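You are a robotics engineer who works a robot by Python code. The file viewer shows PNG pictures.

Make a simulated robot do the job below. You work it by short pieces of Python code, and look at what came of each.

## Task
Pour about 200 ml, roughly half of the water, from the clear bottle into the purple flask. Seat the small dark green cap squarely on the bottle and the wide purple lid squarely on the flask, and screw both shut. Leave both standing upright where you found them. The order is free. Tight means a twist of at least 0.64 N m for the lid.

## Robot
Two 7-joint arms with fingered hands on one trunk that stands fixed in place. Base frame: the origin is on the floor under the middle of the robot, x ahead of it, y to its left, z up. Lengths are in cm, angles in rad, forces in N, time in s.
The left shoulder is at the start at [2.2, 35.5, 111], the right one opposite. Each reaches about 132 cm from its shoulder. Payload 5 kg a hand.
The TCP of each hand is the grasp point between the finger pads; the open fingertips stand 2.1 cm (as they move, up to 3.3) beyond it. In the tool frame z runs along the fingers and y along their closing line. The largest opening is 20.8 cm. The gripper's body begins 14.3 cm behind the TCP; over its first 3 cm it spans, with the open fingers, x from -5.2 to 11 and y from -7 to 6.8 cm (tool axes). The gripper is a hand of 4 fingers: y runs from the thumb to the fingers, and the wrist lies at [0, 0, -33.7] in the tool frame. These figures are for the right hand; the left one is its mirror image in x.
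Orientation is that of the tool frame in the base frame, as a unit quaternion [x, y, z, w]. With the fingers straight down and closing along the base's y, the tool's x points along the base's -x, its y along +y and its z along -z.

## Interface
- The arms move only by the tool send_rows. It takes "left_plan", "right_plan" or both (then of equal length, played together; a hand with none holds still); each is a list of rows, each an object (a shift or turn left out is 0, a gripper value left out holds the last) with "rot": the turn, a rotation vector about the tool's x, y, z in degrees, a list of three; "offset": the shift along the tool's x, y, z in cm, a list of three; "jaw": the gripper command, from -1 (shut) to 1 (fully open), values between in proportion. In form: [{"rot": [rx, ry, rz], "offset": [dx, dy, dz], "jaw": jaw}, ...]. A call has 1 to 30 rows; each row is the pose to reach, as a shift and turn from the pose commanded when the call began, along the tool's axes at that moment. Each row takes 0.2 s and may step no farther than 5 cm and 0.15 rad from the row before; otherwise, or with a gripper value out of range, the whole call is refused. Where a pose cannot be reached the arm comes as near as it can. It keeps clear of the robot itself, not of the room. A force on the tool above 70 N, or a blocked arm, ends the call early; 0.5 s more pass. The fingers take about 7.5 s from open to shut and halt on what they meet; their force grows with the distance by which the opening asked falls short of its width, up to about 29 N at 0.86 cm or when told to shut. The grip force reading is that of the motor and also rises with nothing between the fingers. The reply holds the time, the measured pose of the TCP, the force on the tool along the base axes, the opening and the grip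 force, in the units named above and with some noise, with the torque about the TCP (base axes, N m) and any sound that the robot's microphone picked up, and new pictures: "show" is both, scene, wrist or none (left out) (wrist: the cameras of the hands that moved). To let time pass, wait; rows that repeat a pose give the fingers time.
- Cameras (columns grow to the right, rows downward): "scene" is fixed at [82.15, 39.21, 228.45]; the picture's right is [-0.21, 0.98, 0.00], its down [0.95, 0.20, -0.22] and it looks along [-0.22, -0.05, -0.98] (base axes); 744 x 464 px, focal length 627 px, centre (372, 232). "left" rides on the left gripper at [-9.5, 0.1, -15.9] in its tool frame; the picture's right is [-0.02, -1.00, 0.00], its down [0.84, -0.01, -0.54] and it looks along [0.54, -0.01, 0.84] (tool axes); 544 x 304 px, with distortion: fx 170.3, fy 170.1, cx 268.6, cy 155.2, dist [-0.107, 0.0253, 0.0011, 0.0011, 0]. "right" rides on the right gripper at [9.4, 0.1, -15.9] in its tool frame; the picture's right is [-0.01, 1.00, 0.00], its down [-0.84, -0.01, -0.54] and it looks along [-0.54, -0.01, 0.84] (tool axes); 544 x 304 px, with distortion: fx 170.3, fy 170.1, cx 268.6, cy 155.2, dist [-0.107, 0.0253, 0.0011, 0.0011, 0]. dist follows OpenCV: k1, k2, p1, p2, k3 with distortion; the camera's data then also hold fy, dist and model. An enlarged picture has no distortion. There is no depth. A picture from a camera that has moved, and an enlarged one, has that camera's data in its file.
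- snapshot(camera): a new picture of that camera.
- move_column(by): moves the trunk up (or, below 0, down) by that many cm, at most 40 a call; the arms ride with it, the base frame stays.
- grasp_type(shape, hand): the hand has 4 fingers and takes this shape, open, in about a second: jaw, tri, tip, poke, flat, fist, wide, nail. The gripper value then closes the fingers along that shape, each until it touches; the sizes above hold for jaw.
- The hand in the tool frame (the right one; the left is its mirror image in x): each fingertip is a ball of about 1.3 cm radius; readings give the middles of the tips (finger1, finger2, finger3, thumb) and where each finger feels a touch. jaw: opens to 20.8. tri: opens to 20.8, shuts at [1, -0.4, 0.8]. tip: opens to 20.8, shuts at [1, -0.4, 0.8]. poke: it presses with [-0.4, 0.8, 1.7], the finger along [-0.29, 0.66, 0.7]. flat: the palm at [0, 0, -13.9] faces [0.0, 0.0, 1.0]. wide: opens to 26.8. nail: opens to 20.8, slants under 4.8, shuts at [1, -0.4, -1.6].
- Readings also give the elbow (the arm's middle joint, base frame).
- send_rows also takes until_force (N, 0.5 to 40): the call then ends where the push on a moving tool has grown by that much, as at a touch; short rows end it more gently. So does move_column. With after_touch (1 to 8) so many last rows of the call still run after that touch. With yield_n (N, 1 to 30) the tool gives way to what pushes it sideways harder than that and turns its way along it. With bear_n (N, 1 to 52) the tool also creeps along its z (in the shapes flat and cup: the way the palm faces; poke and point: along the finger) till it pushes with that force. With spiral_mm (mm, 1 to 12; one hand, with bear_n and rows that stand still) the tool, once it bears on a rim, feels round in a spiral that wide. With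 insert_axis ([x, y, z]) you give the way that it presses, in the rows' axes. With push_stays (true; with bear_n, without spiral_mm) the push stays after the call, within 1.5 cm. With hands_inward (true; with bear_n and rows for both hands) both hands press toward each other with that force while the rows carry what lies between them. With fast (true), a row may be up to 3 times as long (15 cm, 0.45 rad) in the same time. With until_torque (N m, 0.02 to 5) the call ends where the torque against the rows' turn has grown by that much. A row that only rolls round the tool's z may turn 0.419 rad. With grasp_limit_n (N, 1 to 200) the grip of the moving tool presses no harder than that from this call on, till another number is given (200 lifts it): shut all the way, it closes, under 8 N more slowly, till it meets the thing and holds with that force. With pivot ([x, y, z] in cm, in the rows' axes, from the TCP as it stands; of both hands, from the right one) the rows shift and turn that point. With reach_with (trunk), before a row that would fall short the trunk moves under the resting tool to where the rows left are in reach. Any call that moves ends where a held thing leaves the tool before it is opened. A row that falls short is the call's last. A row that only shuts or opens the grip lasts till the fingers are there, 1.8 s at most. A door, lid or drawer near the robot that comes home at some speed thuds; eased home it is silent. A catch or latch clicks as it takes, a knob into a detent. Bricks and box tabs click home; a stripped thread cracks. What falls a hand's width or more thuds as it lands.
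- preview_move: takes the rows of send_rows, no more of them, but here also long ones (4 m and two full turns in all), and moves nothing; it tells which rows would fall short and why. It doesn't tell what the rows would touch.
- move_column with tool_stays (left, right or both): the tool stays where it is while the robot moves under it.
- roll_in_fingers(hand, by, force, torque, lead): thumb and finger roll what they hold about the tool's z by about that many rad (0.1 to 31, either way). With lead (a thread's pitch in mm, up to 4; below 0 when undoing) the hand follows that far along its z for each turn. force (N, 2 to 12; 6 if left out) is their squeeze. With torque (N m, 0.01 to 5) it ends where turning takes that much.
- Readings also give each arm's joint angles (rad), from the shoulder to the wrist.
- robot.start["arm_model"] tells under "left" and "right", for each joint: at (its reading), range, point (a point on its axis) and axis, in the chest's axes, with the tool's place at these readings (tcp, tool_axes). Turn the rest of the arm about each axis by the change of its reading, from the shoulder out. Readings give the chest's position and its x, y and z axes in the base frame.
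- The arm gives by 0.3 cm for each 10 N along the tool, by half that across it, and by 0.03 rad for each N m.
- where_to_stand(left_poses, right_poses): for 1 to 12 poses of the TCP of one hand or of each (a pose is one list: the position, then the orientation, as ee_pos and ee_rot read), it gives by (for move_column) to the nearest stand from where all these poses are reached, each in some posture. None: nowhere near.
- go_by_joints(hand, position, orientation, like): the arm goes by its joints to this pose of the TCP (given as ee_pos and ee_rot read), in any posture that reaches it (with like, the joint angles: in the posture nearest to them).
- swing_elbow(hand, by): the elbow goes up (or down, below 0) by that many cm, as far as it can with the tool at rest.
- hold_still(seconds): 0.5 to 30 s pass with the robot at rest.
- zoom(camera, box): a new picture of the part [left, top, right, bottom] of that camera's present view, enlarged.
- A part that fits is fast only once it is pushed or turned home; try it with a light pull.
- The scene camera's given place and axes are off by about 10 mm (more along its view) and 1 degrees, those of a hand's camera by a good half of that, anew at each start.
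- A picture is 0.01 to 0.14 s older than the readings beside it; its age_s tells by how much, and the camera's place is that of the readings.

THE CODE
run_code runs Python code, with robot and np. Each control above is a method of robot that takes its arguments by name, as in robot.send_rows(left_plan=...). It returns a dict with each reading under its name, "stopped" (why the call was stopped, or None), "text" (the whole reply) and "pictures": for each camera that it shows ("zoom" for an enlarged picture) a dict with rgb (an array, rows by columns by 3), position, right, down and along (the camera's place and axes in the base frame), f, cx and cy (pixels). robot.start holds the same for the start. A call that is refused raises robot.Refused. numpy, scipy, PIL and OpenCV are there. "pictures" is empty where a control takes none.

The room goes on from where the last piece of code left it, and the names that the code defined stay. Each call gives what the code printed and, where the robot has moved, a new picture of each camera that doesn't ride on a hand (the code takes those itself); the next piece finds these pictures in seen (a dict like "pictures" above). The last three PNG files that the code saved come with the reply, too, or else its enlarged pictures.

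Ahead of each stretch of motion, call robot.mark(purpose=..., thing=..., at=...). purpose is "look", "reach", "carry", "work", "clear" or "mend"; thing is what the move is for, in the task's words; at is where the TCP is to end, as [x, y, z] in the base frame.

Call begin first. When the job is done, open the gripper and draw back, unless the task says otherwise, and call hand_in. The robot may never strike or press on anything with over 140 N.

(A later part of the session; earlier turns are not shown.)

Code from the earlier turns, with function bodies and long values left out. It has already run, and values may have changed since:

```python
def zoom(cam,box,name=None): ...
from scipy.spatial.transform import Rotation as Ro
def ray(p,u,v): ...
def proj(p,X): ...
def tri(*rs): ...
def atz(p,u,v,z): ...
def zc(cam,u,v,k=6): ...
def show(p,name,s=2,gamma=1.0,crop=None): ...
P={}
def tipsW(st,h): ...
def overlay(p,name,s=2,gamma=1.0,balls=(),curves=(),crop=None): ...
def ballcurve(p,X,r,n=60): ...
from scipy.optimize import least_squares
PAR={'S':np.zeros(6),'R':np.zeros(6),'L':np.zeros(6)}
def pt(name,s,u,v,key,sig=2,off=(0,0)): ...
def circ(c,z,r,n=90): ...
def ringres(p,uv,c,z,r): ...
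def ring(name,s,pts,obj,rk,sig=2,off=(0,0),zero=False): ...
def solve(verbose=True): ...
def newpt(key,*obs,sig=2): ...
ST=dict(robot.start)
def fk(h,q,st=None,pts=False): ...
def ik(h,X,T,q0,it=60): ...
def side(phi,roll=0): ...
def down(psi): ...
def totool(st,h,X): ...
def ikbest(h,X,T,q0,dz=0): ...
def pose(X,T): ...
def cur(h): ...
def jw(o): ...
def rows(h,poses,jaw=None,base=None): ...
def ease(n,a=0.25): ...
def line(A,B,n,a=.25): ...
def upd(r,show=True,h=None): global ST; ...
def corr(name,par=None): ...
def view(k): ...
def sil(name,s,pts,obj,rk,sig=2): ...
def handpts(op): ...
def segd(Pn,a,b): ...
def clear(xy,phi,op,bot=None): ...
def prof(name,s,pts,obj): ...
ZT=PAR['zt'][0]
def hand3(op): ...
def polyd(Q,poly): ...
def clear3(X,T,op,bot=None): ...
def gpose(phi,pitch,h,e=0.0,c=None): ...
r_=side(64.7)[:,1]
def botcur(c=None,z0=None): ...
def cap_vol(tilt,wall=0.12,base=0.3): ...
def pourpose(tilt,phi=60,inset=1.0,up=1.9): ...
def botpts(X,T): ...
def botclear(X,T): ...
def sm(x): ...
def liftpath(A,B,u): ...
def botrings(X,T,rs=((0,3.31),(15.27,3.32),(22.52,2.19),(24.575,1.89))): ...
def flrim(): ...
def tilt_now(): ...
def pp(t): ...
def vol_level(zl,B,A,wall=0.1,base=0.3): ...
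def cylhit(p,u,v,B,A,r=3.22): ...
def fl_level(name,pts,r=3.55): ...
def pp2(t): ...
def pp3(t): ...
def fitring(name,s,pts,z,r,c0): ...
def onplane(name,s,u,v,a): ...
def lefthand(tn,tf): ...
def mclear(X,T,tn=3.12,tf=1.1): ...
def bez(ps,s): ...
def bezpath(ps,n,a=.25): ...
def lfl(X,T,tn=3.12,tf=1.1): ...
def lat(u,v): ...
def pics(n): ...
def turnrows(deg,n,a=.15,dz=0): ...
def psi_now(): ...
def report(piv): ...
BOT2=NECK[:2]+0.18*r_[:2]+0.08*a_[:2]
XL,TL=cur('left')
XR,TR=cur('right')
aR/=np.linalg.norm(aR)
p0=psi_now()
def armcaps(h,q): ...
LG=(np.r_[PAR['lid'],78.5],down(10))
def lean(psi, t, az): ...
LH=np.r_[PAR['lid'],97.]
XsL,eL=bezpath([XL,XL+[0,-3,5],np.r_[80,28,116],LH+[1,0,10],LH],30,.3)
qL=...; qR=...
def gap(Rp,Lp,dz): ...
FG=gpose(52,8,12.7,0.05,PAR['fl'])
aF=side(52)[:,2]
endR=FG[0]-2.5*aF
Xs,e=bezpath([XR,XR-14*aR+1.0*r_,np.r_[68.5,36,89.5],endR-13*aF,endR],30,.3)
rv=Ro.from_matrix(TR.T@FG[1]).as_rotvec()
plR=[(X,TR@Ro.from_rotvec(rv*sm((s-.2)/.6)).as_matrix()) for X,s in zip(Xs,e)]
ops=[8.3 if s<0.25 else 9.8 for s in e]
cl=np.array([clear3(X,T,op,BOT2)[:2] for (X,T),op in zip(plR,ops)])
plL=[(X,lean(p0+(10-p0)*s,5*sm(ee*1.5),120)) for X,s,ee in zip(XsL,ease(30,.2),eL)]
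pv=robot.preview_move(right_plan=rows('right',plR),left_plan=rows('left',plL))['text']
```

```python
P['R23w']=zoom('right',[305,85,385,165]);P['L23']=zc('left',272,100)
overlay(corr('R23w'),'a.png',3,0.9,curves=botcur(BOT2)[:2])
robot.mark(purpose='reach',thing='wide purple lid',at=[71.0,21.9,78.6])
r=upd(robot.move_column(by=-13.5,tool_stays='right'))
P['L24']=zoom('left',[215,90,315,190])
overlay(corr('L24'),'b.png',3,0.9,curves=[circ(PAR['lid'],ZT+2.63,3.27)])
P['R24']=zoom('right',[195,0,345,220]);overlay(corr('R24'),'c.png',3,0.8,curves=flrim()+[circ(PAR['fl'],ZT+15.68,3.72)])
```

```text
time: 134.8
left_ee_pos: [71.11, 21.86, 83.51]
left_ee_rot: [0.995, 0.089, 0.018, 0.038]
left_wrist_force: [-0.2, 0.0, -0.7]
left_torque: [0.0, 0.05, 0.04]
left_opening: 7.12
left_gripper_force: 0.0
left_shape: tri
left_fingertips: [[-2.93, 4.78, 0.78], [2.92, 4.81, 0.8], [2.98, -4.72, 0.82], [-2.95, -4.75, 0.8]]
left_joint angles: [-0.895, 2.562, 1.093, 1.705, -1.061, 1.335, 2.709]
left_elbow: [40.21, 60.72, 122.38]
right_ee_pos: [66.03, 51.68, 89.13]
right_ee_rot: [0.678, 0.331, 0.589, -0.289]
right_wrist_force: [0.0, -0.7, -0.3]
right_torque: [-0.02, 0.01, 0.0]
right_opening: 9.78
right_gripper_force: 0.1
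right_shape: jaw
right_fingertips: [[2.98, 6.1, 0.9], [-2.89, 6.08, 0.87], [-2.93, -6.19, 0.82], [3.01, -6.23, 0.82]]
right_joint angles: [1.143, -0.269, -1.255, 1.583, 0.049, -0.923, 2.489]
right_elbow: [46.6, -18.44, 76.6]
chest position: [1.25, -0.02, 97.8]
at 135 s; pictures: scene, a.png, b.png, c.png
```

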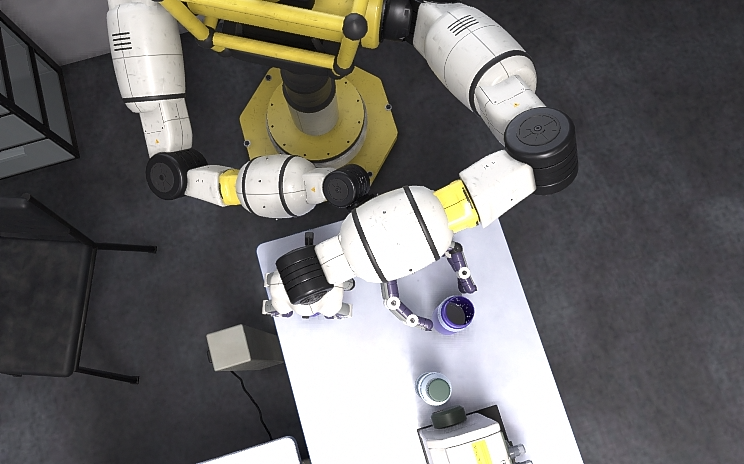

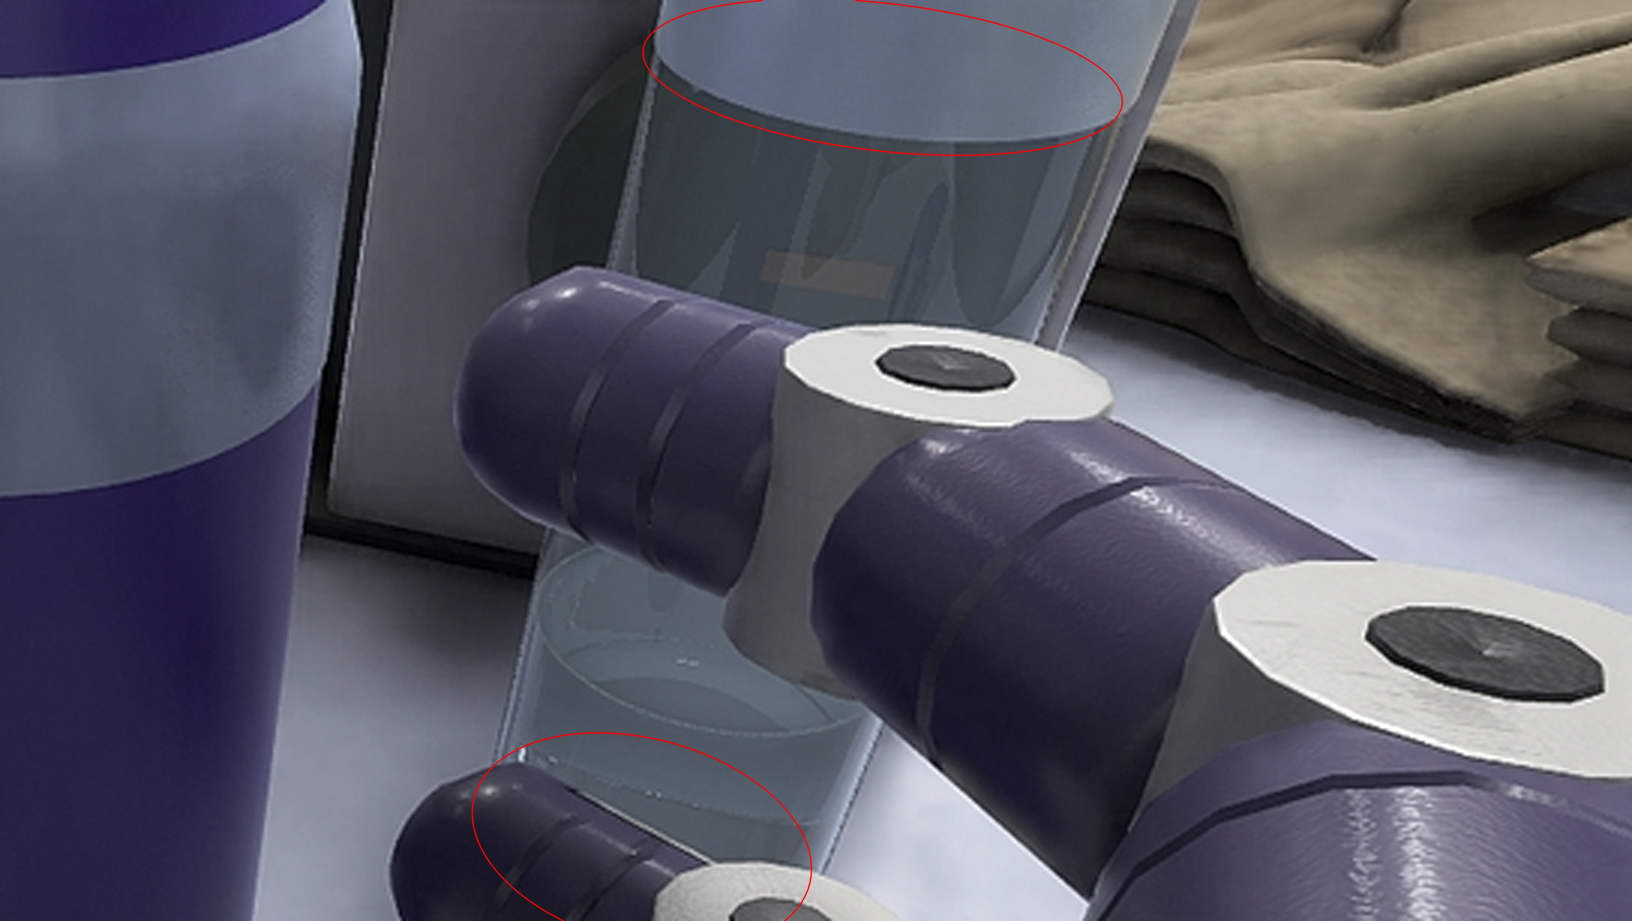

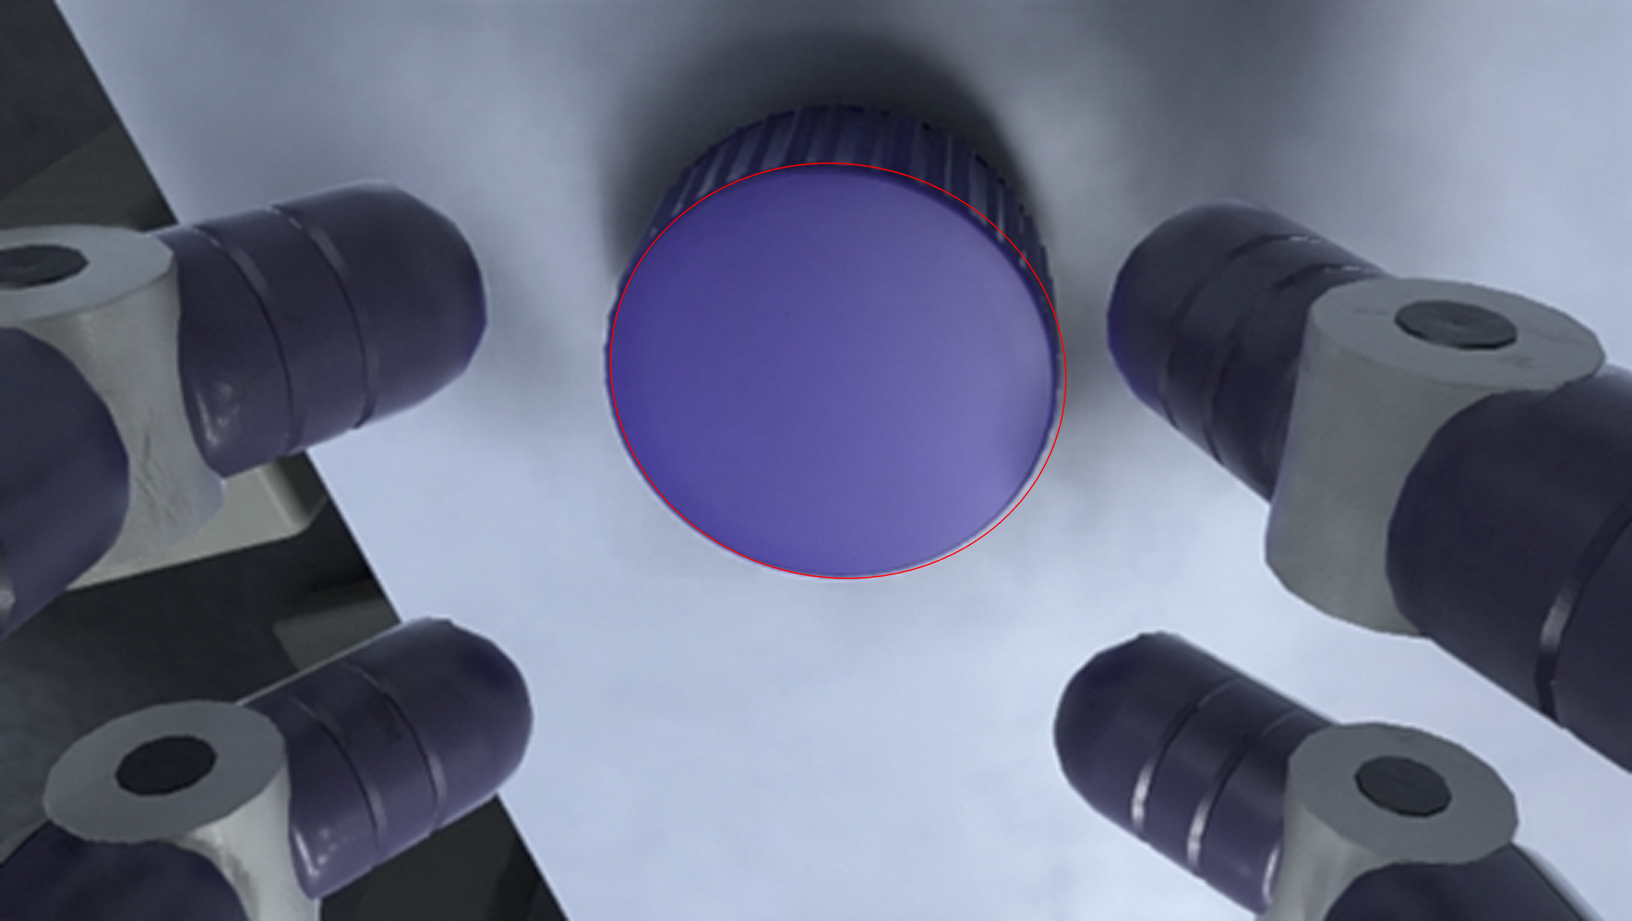

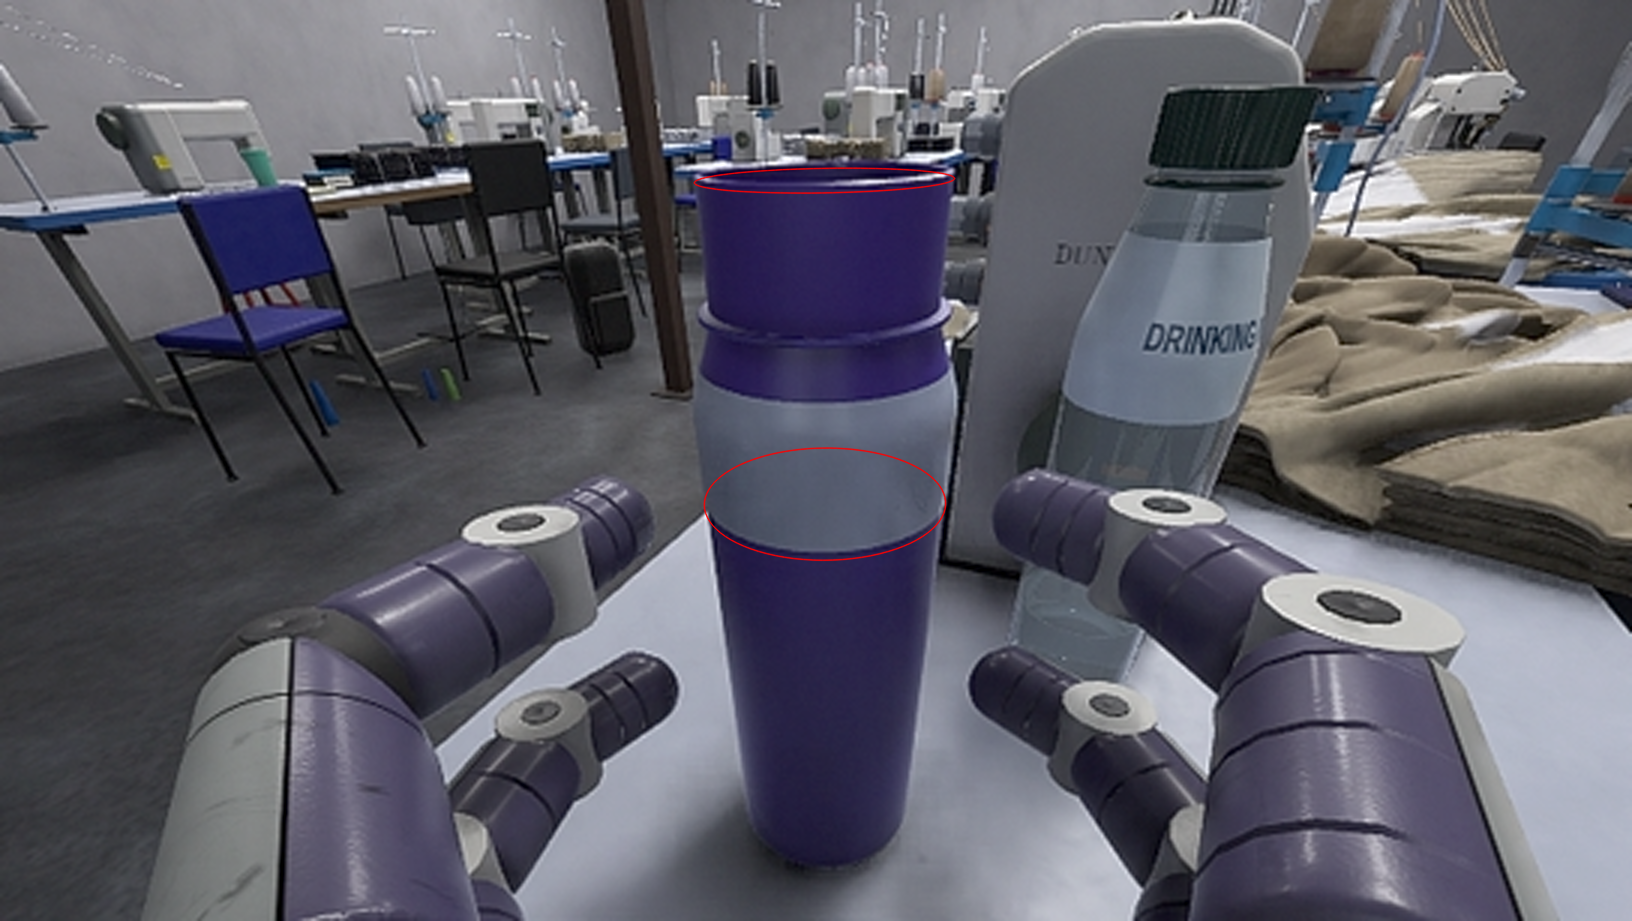

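```python
p=corr('R23w');uv1=np.array([(656,50),(700,92),(800,125),(960,143),(1080,130),(1136,95)])/3;uv2=np.array([(540,605),(590,550),(580,672),(680,722),(770,735),(860,716)])/3
o=least_squares(lambda x:np.r_[ringres(p,uv1,x[:2],x[2],3.33),ringres(p,uv2,x[:2],x[3],3.2)]*3,np.r_[BOT2,ZT+15.27,ZT+5.3]);print(o.x,o.fun.round(1))
lev=15.27-(o.x[2]-o.x[3]);print('level',lev,'poured',np.pi*3.2**2*(11.82-lev))
cl_,e1=fitring('L24',3,[(607,365),(830,165),(1060,375),(840,576)],ZT+2.63,3.27,PAR['lid']);print(cl_,e1)
TLG=lean(10,3.6,122);XLG=np.r_[cl_,78.78-0.8]-0.8*TLG[:,2]
print(ikbest('left',XLG,TLG,np.array(ST['left_joint angles'])))
plL=line(cur('left'),(XLG,TLG),10,.3);plR=line(cur('right'),FG,10,.3)
pv=robot.preview_move(right_plan=rows('right',plR),left_plan=rows('left',plL))['text'];print(pv)
if pv.startswith('every'):
    robot.mark(purpose='reach',thing='wide purple lid (left hand) and purple flask (right hand)',at=[float(v) for v in XLG])
    r=upd(robot.send_rows(right_plan=rows('right',plR,jw(8.8)),left_plan=rows('left',plL,jw(6.4)),until_force=4));print(XLG,FG[0])
    P['L25']=zoom('left',[215,90,315,190])
    overlay(corr('L25'),'b.png',3,0.9,curves=[circ(cl_,ZT+2.63,3.27)]);print(tipsW(ST,'left'),tipsW(ST,'left').mean(0))
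    P['R25']=zoom('right',[195,0,345,220]);overlay(corr('R25'),'c.png',3,0.8,curves=flrim()+[circ(PAR['fl'],ZT+15.68,3.72)]);print(tipsW(ST,'right').mean(0))
```

```text
[84.707 53.257 91.534 81.086] [ 4.1  3.2  0.7 -1.7 -3.6  0.6 -3.2 -1.8 -3.2 -0.5  1.2  2.2]
level 4.822050012628427 poured 225.1234126900769
[71.011 21.835] [-1.042 -1.539 -0.944 -2.371]
(array([-1.01 ,  2.541,  1.165,  1.731, -1.168,  1.356,  2.758]), 0.02, 0.0, array([ 42.231,  61.51 , 118.09 ]))
every row is in reach
left fingertips at the last pose, as now bent (base frame): [[68.9, 16.6, 78.3], [74.6, 17.6, 78.4], [72.9, 26.9, 77.8], [67.1, 26.0, 77.7]]
right fingertips at the last pose, as now bent (base frame): [[72.9, 51.0, 91.9], [72.4, 50.3, 86.1], [62.7, 57.8, 86.1], [63.2, 58.5, 92.0]]
time: 137.5
left_ee_pos: [70.86, 21.9, 78.82]
left_ee_rot: [0.996, 0.085, 0.011, 0.028]
left_wrist_force: [1.2, 0.5, 0.2]
left_torque: [-0.06, 0.01, -0.01]
left_opening: 6.38
left_gripper_force: 0.1
left_shape: tri
left_fingertips: [[-2.94, 4.42, 0.76], [2.86, 4.49, 0.73], [2.97, -4.59, 0.92], [-2.98, -4.43, 0.79]]
left_joint angles: [-0.955, 2.564, 1.091, 1.726, -1.114, 1.312, 2.728]
left_elbow: [41.61, 60.82, 119.96]
right_ee_pos: [67.34, 53.69, 89.24]
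right_ee_rot: [0.678, 0.332, 0.588, -0.289]
right_wrist_force: [0.0, -0.7, -0.2]
right_torque: [0.02, -0.03, 0.01]
right_opening: 8.86
right_gripper_force: 0.0
right_shape: jaw
right_fingertips: [[2.77, 5.85, 0.86], [-2.9, 5.65, 0.86], [-2.94, -5.69, 0.81], [3.04, -5.72, 0.82]]
right_joint angles: [1.154, -0.304, -1.244, 1.506, 0.054, -0.885, 2.477]
right_elbow: [46.52, -16.98, 77.18]
left joints allow a turn about the tool's z of: [5.76, -0.175]
right joints allow a turn about the tool's z of: [0.349, -1.571]
chest position: [1.18, 0.08, 97.56]
[70.984 21.877 78.778] [67.466 53.676 89.102]
[[68.729 17.01  78.266]
 [74.455 17.929 78.399]
 [73.037 26.872 77.688]
 [67.198 25.71  77.725]] [70.855 21.88  78.019]
[67.865 54.331 89.115]
at 137 s; pictures: scene, b.png, c.png
```

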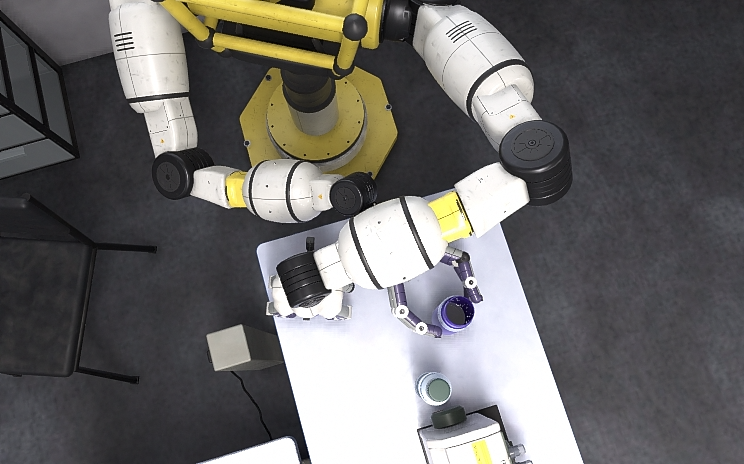

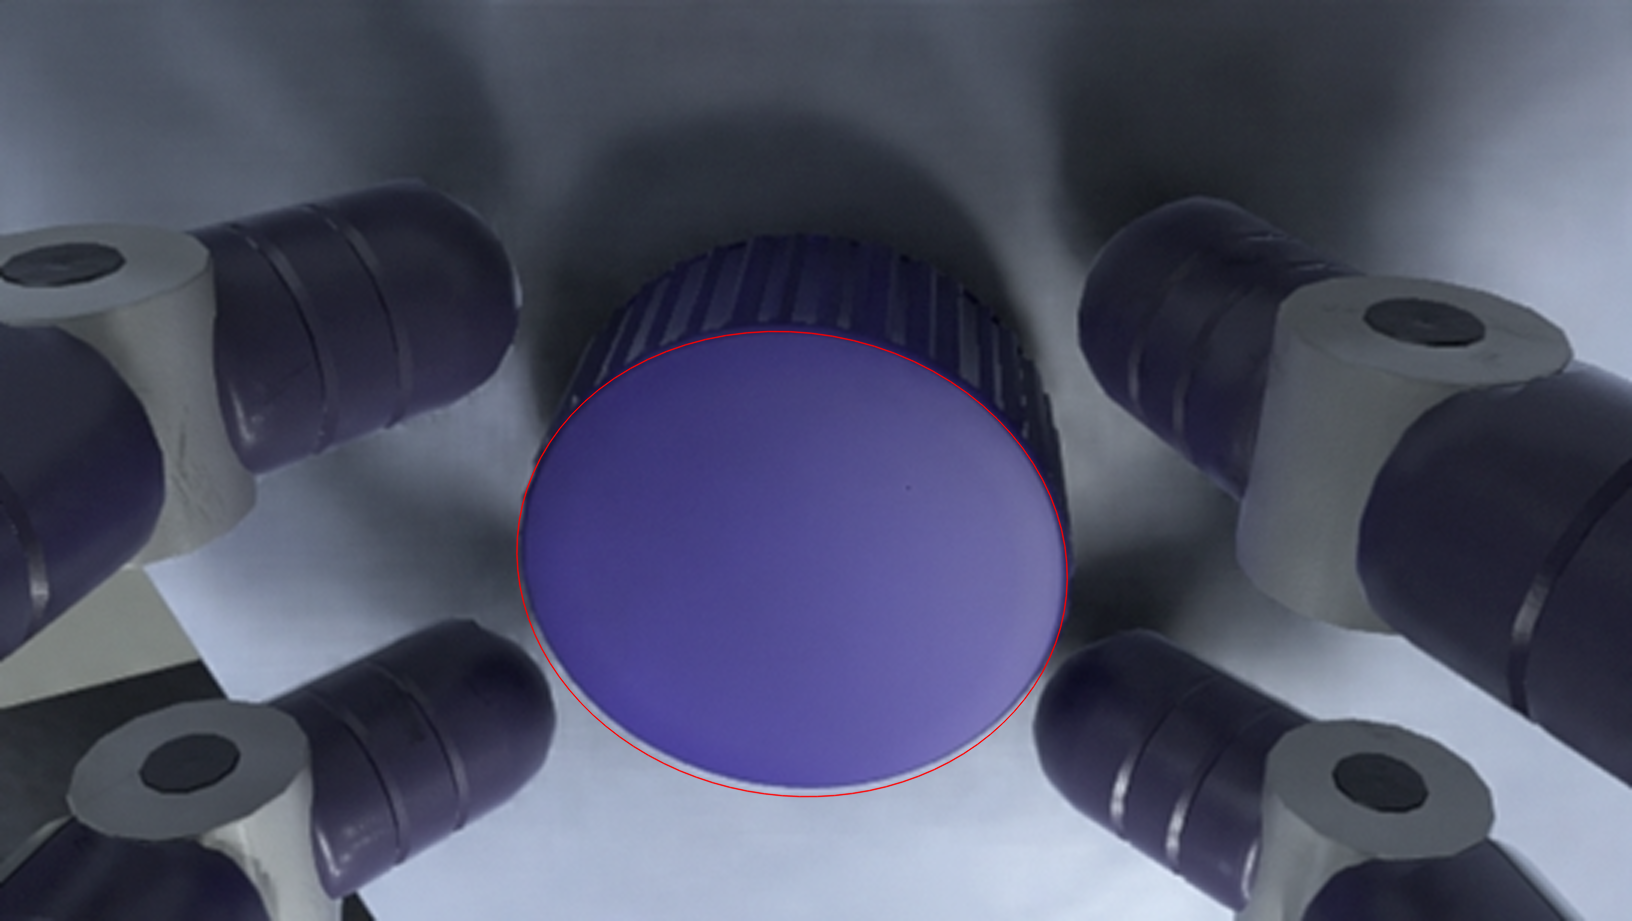

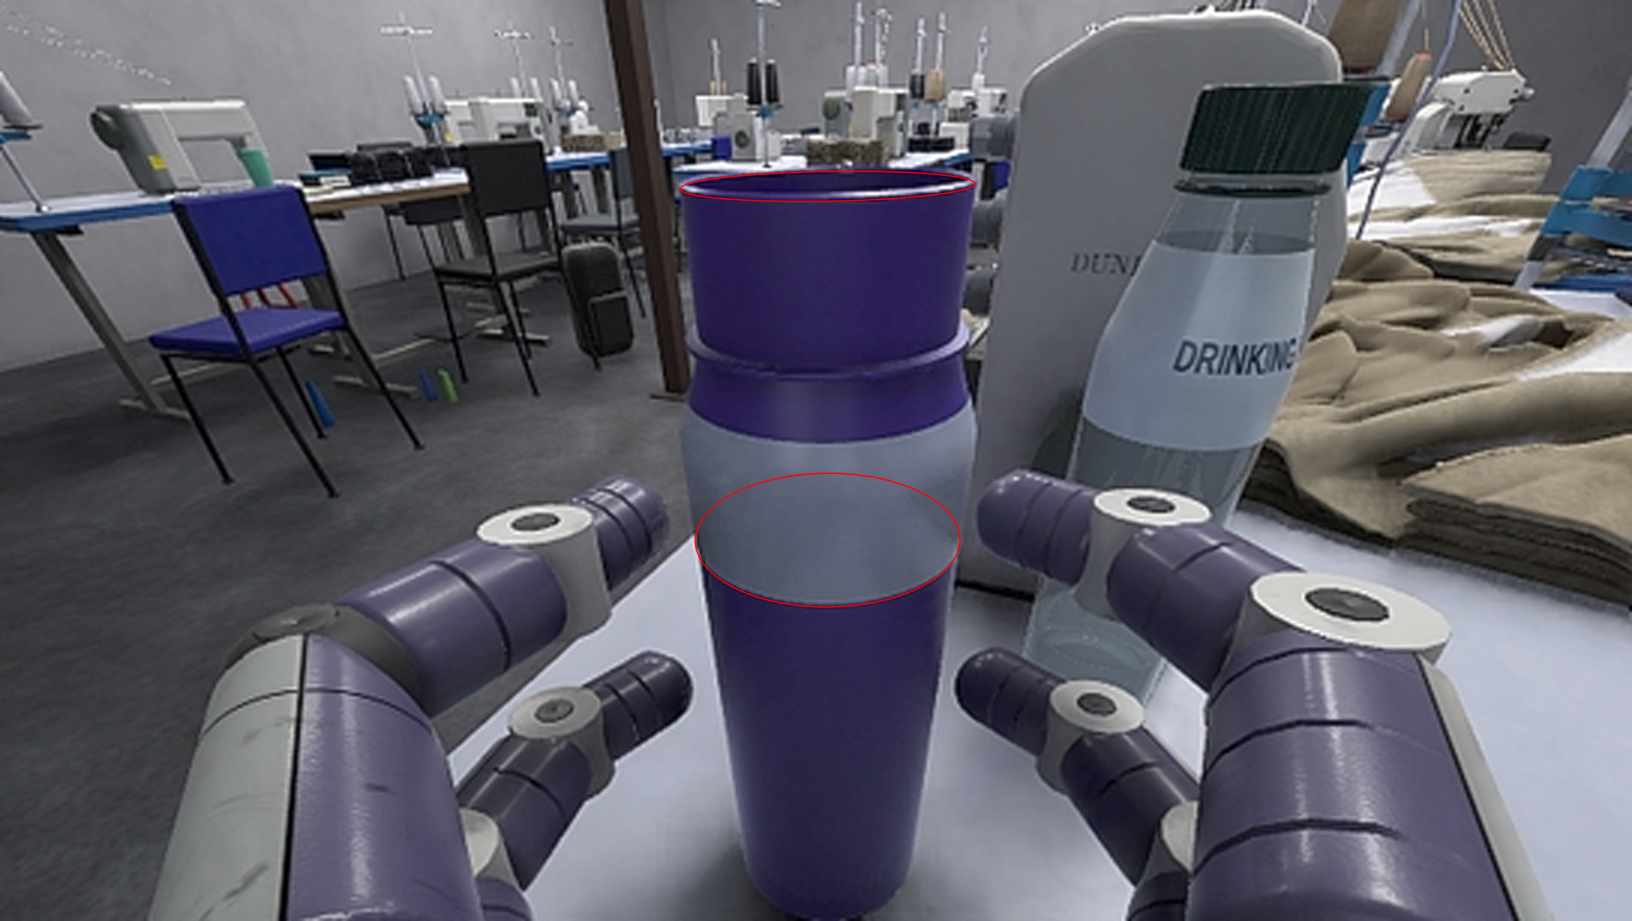

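```python
P['S_26b']=zc('scene',445,405);P['S_26f']=zc('scene',455,314);P['R26w']=zoom('right',[310,95,395,180])
show(P['S_26b'],'a.png',2,0.8);show(P['S_26f'],'b.png',2,0.6);show(P['R26w'],'c.png',3,0.9)
```

```text
at 137 s; pictures: a.png, b.png, c.png
```

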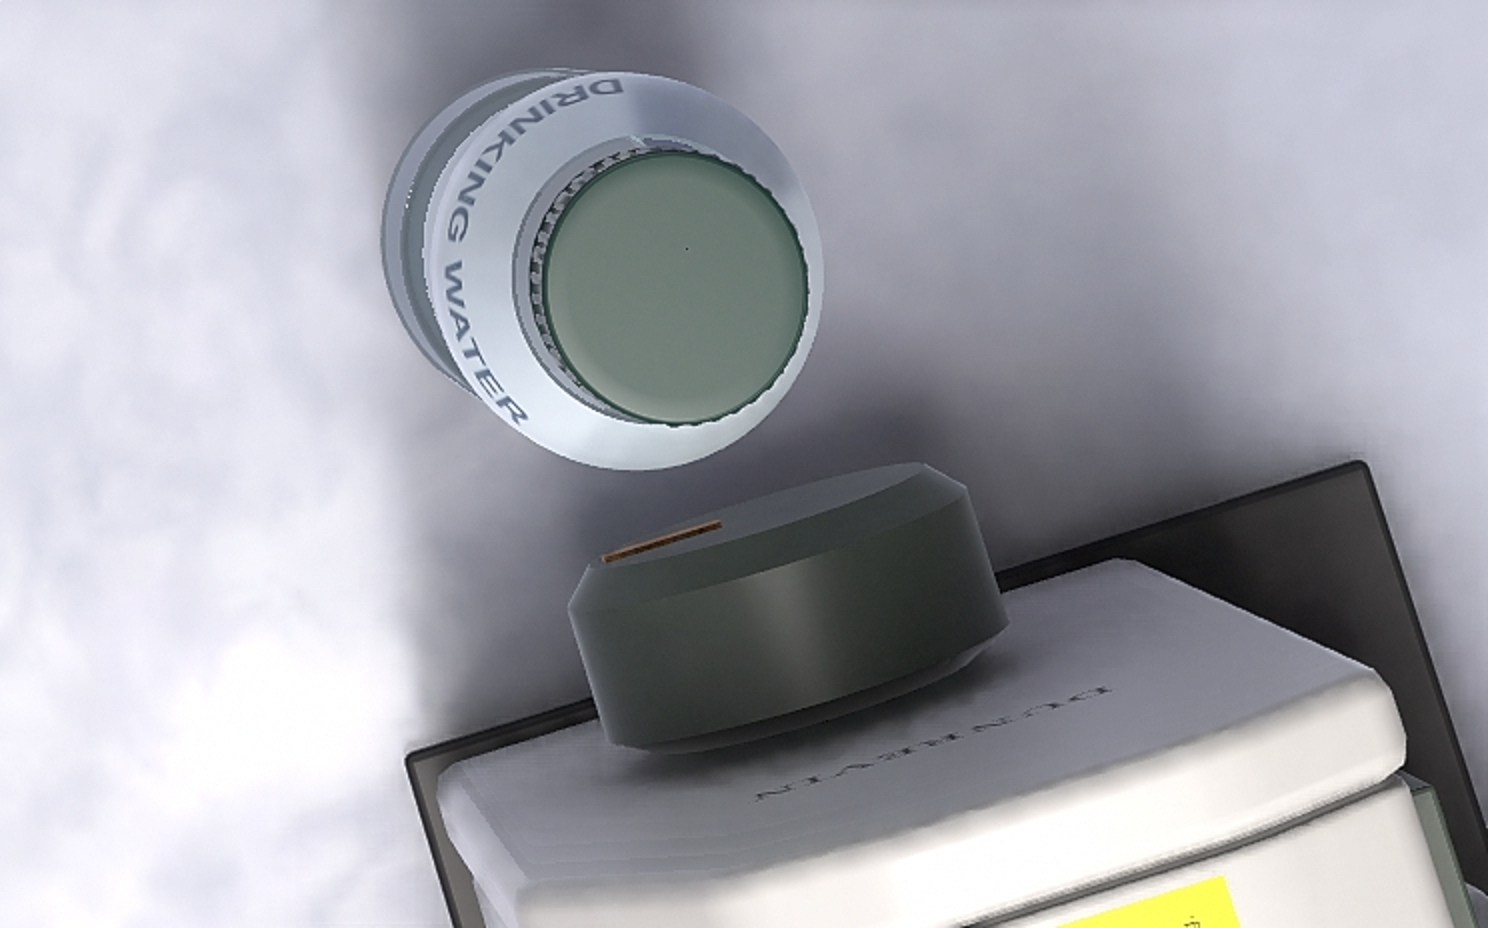

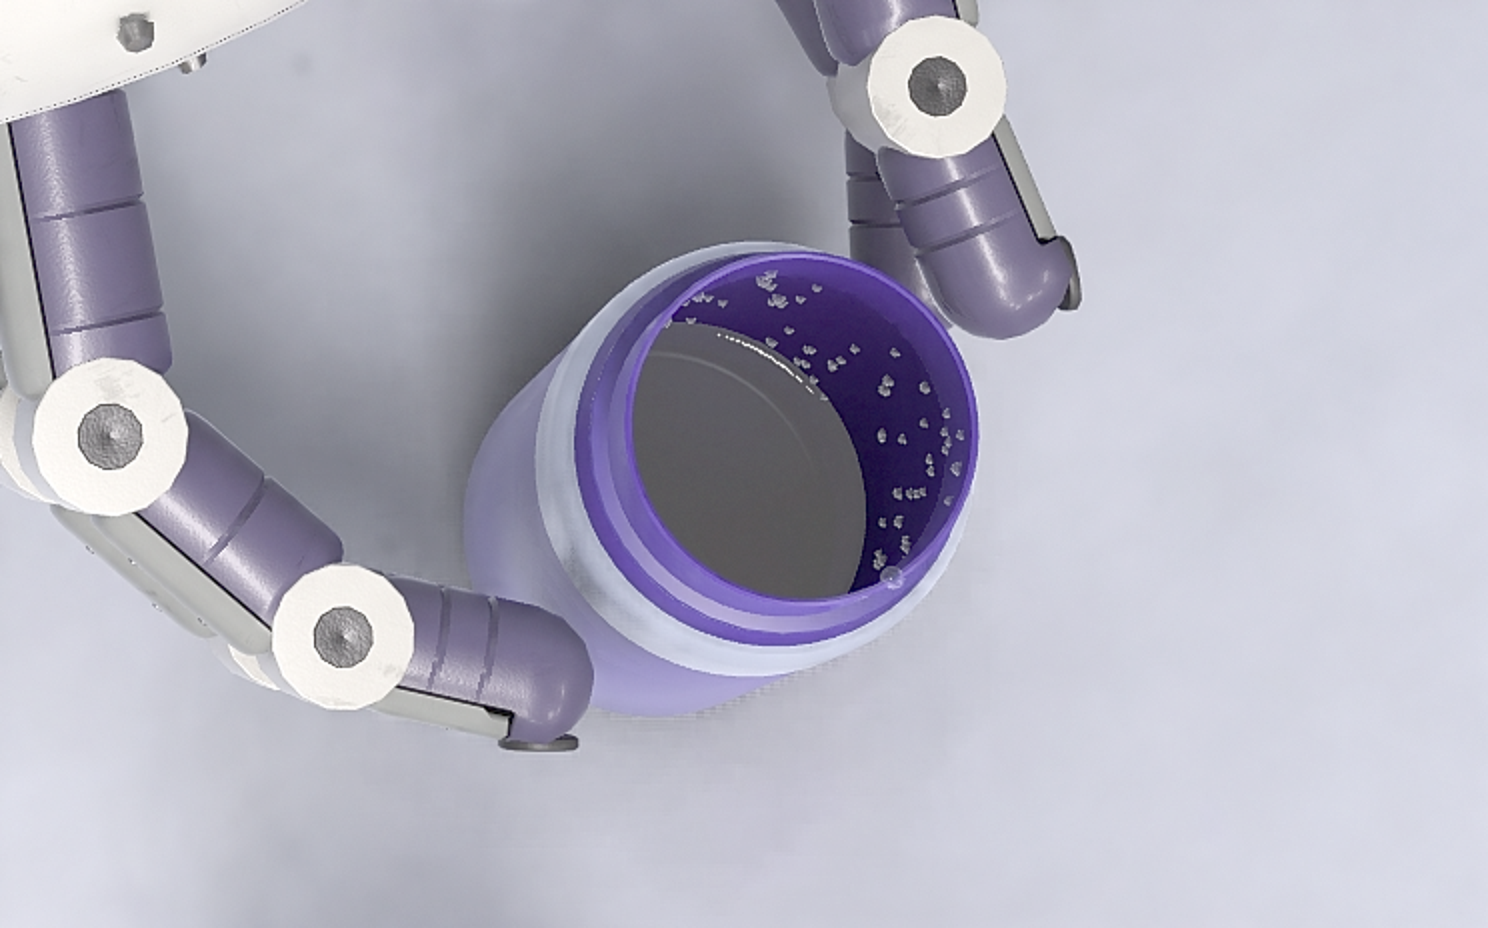

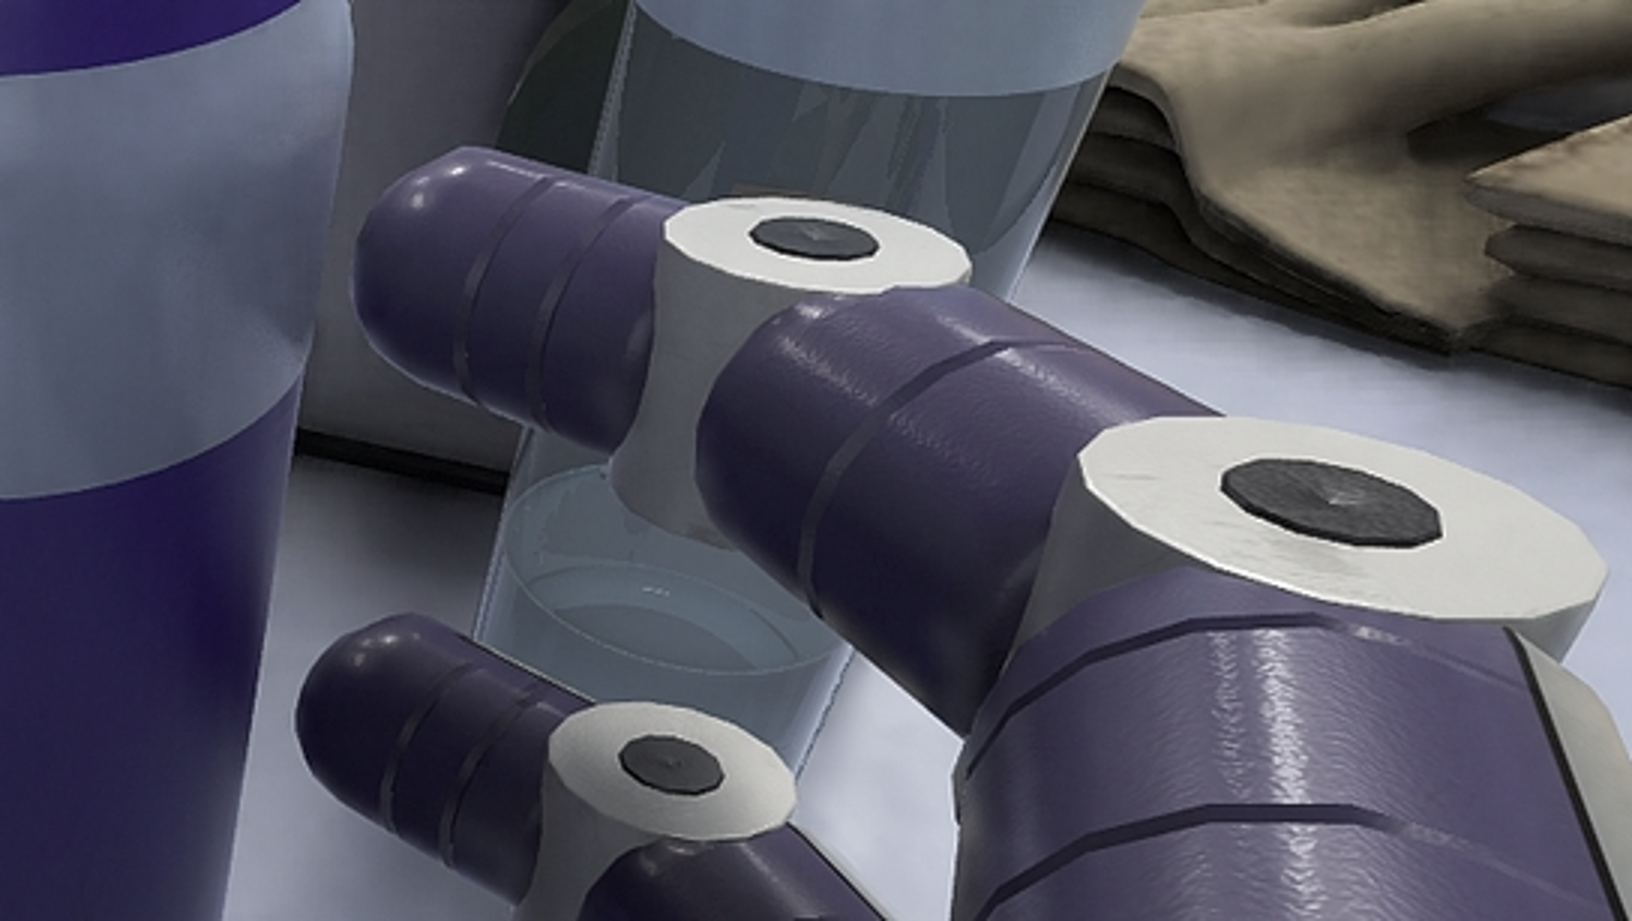

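```python
cb,e1=fitring('S_26b',2,[(540,288),(676,151),(810,288),(676,426)],ZT+24.95,2.17,BOT2);print('bottle',cb,e1,cb-PAR['bot'])
p=corr('R26w');Z=np.array([0,0,1.]);B=np.r_[cb,ZT]
zl=[cylhit(p,u/3,v/3,B,Z,3.33)[0][2]-ZT for u,v in [(780,74),(870,91),(970,96)]]
zw_=[cylhit(p,u/3,v/3,B,Z,3.2)[0][2]-ZT for u,v in [(590,632),(660,661),(750,673)]]
print(zl,zw_);lev=15.27-np.mean(zl)+np.mean(zw_);print('level',lev,'gone',np.pi*3.19**2*(11.82-lev))
fl1=fl_level('S_26f',[(690,322),(820,388),(867,510)]);print('flask',fl1,np.pi*3.55**2*(np.mean(fl1)-0.25))
robot.mark(purpose='reach',thing='wide purple lid (left hand) and purple flask (right hand)',at=[float(v) for v in XLG])
r=upd(robot.send_rows(left_plan=[{'jaw':-1}]*2,right_plan=[{'jaw':-1}]*2,grasp_limit_n=26))
P['L27']=zoom('left',[215,90,315,190])
overlay(corr('L27'),'b.png',3,0.8,curves=[circ(cl_,ZT+2.63,3.27),circ(cl_,ZT,3.3)])
P['R27']=zoom('right',[195,0,345,220]);overlay(corr('R27'),'c.png',3,0.8,curves=flrim()+[circ(PAR['fl'],ZT+15.68,3.72)])
```

```text
bottle [84.193 53.091] [2.028 0.583 2.019 0.573] [-0.388 -1.592]
[np.float64(15.38715313605293), np.float64(15.381252836926691), np.float64(15.389311698582276)] [np.float64(5.196072577132142), np.float64(5.11048380813601), np.float64(5.028013319750656)]
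level 4.995617344485637 gone 218.1697878547264
flask [np.float64(5.93), np.float64(6.0), np.float64(6.16)] 228.84130578948185
time: 139.3
left_ee_pos: [70.86, 21.88, 78.85]
left_ee_rot: [0.996, 0.084, 0.013, 0.029]
left_wrist_force: [-0.4, -0.2, -0.5]
left_mean force: [-0.09, -0.16, 0.11]
left_torque: [0.04, -0.02, -0.01]
left_opening: 3.79
left_gripper_force: 18.3
left_shape: tri
left_fingertips: [[-2.88, 2.86, 0.78], [2.93, 3.12, 0.72], [2.82, -3.22, 0.81], [-2.99, -3.04, 0.76]]
left_touch: [[-2.25, 2.17, 0.71], [2.3, 2.27, 0.58], [2.38, -2.37, 0.82], [-2.22, -2.25, 0.84]]
left_joint angles: [-0.953, 2.564, 1.091, 1.726, -1.114, 1.312, 2.728]
left_elbow: [41.61, 60.82, 119.96]
right_ee_pos: [67.35, 53.67, 89.28]
right_ee_rot: [0.678, 0.329, 0.591, -0.287]
right_wrist_force: [0.2, 0.6, -0.3]
right_mean force: [0.46, 0.02, -0.01]
right_torque: [-0.03, -0.02, 0.01]
right_opening: 6.76
right_gripper_force: 25.9
right_shape: jaw
right_fingertips: [[2.87, 4.7, 0.76], [-2.9, 4.51, 0.84], [-3.0, -4.39, 0.84], [3.0, -4.53, 0.76]]
right_touch: [[2.86, 3.79, 0.47], [-2.95, 3.78, 1.0], [-2.89, -3.55, 1.03], [2.96, -3.5, 0.53]]
right_joint angles: [1.161, -0.305, -1.251, 1.506, 0.047, -0.892, 2.492]
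right_elbow: [46.58, -16.83, 77.48]
left joints allow a turn about the tool's z of: [5.76, -0.175]
right joints allow a turn about the tool's z of: [0.349, -1.571]
chest position: [1.19, 0.07, 97.51]
at 139 s; pictures: scene, b.png, c.png
```

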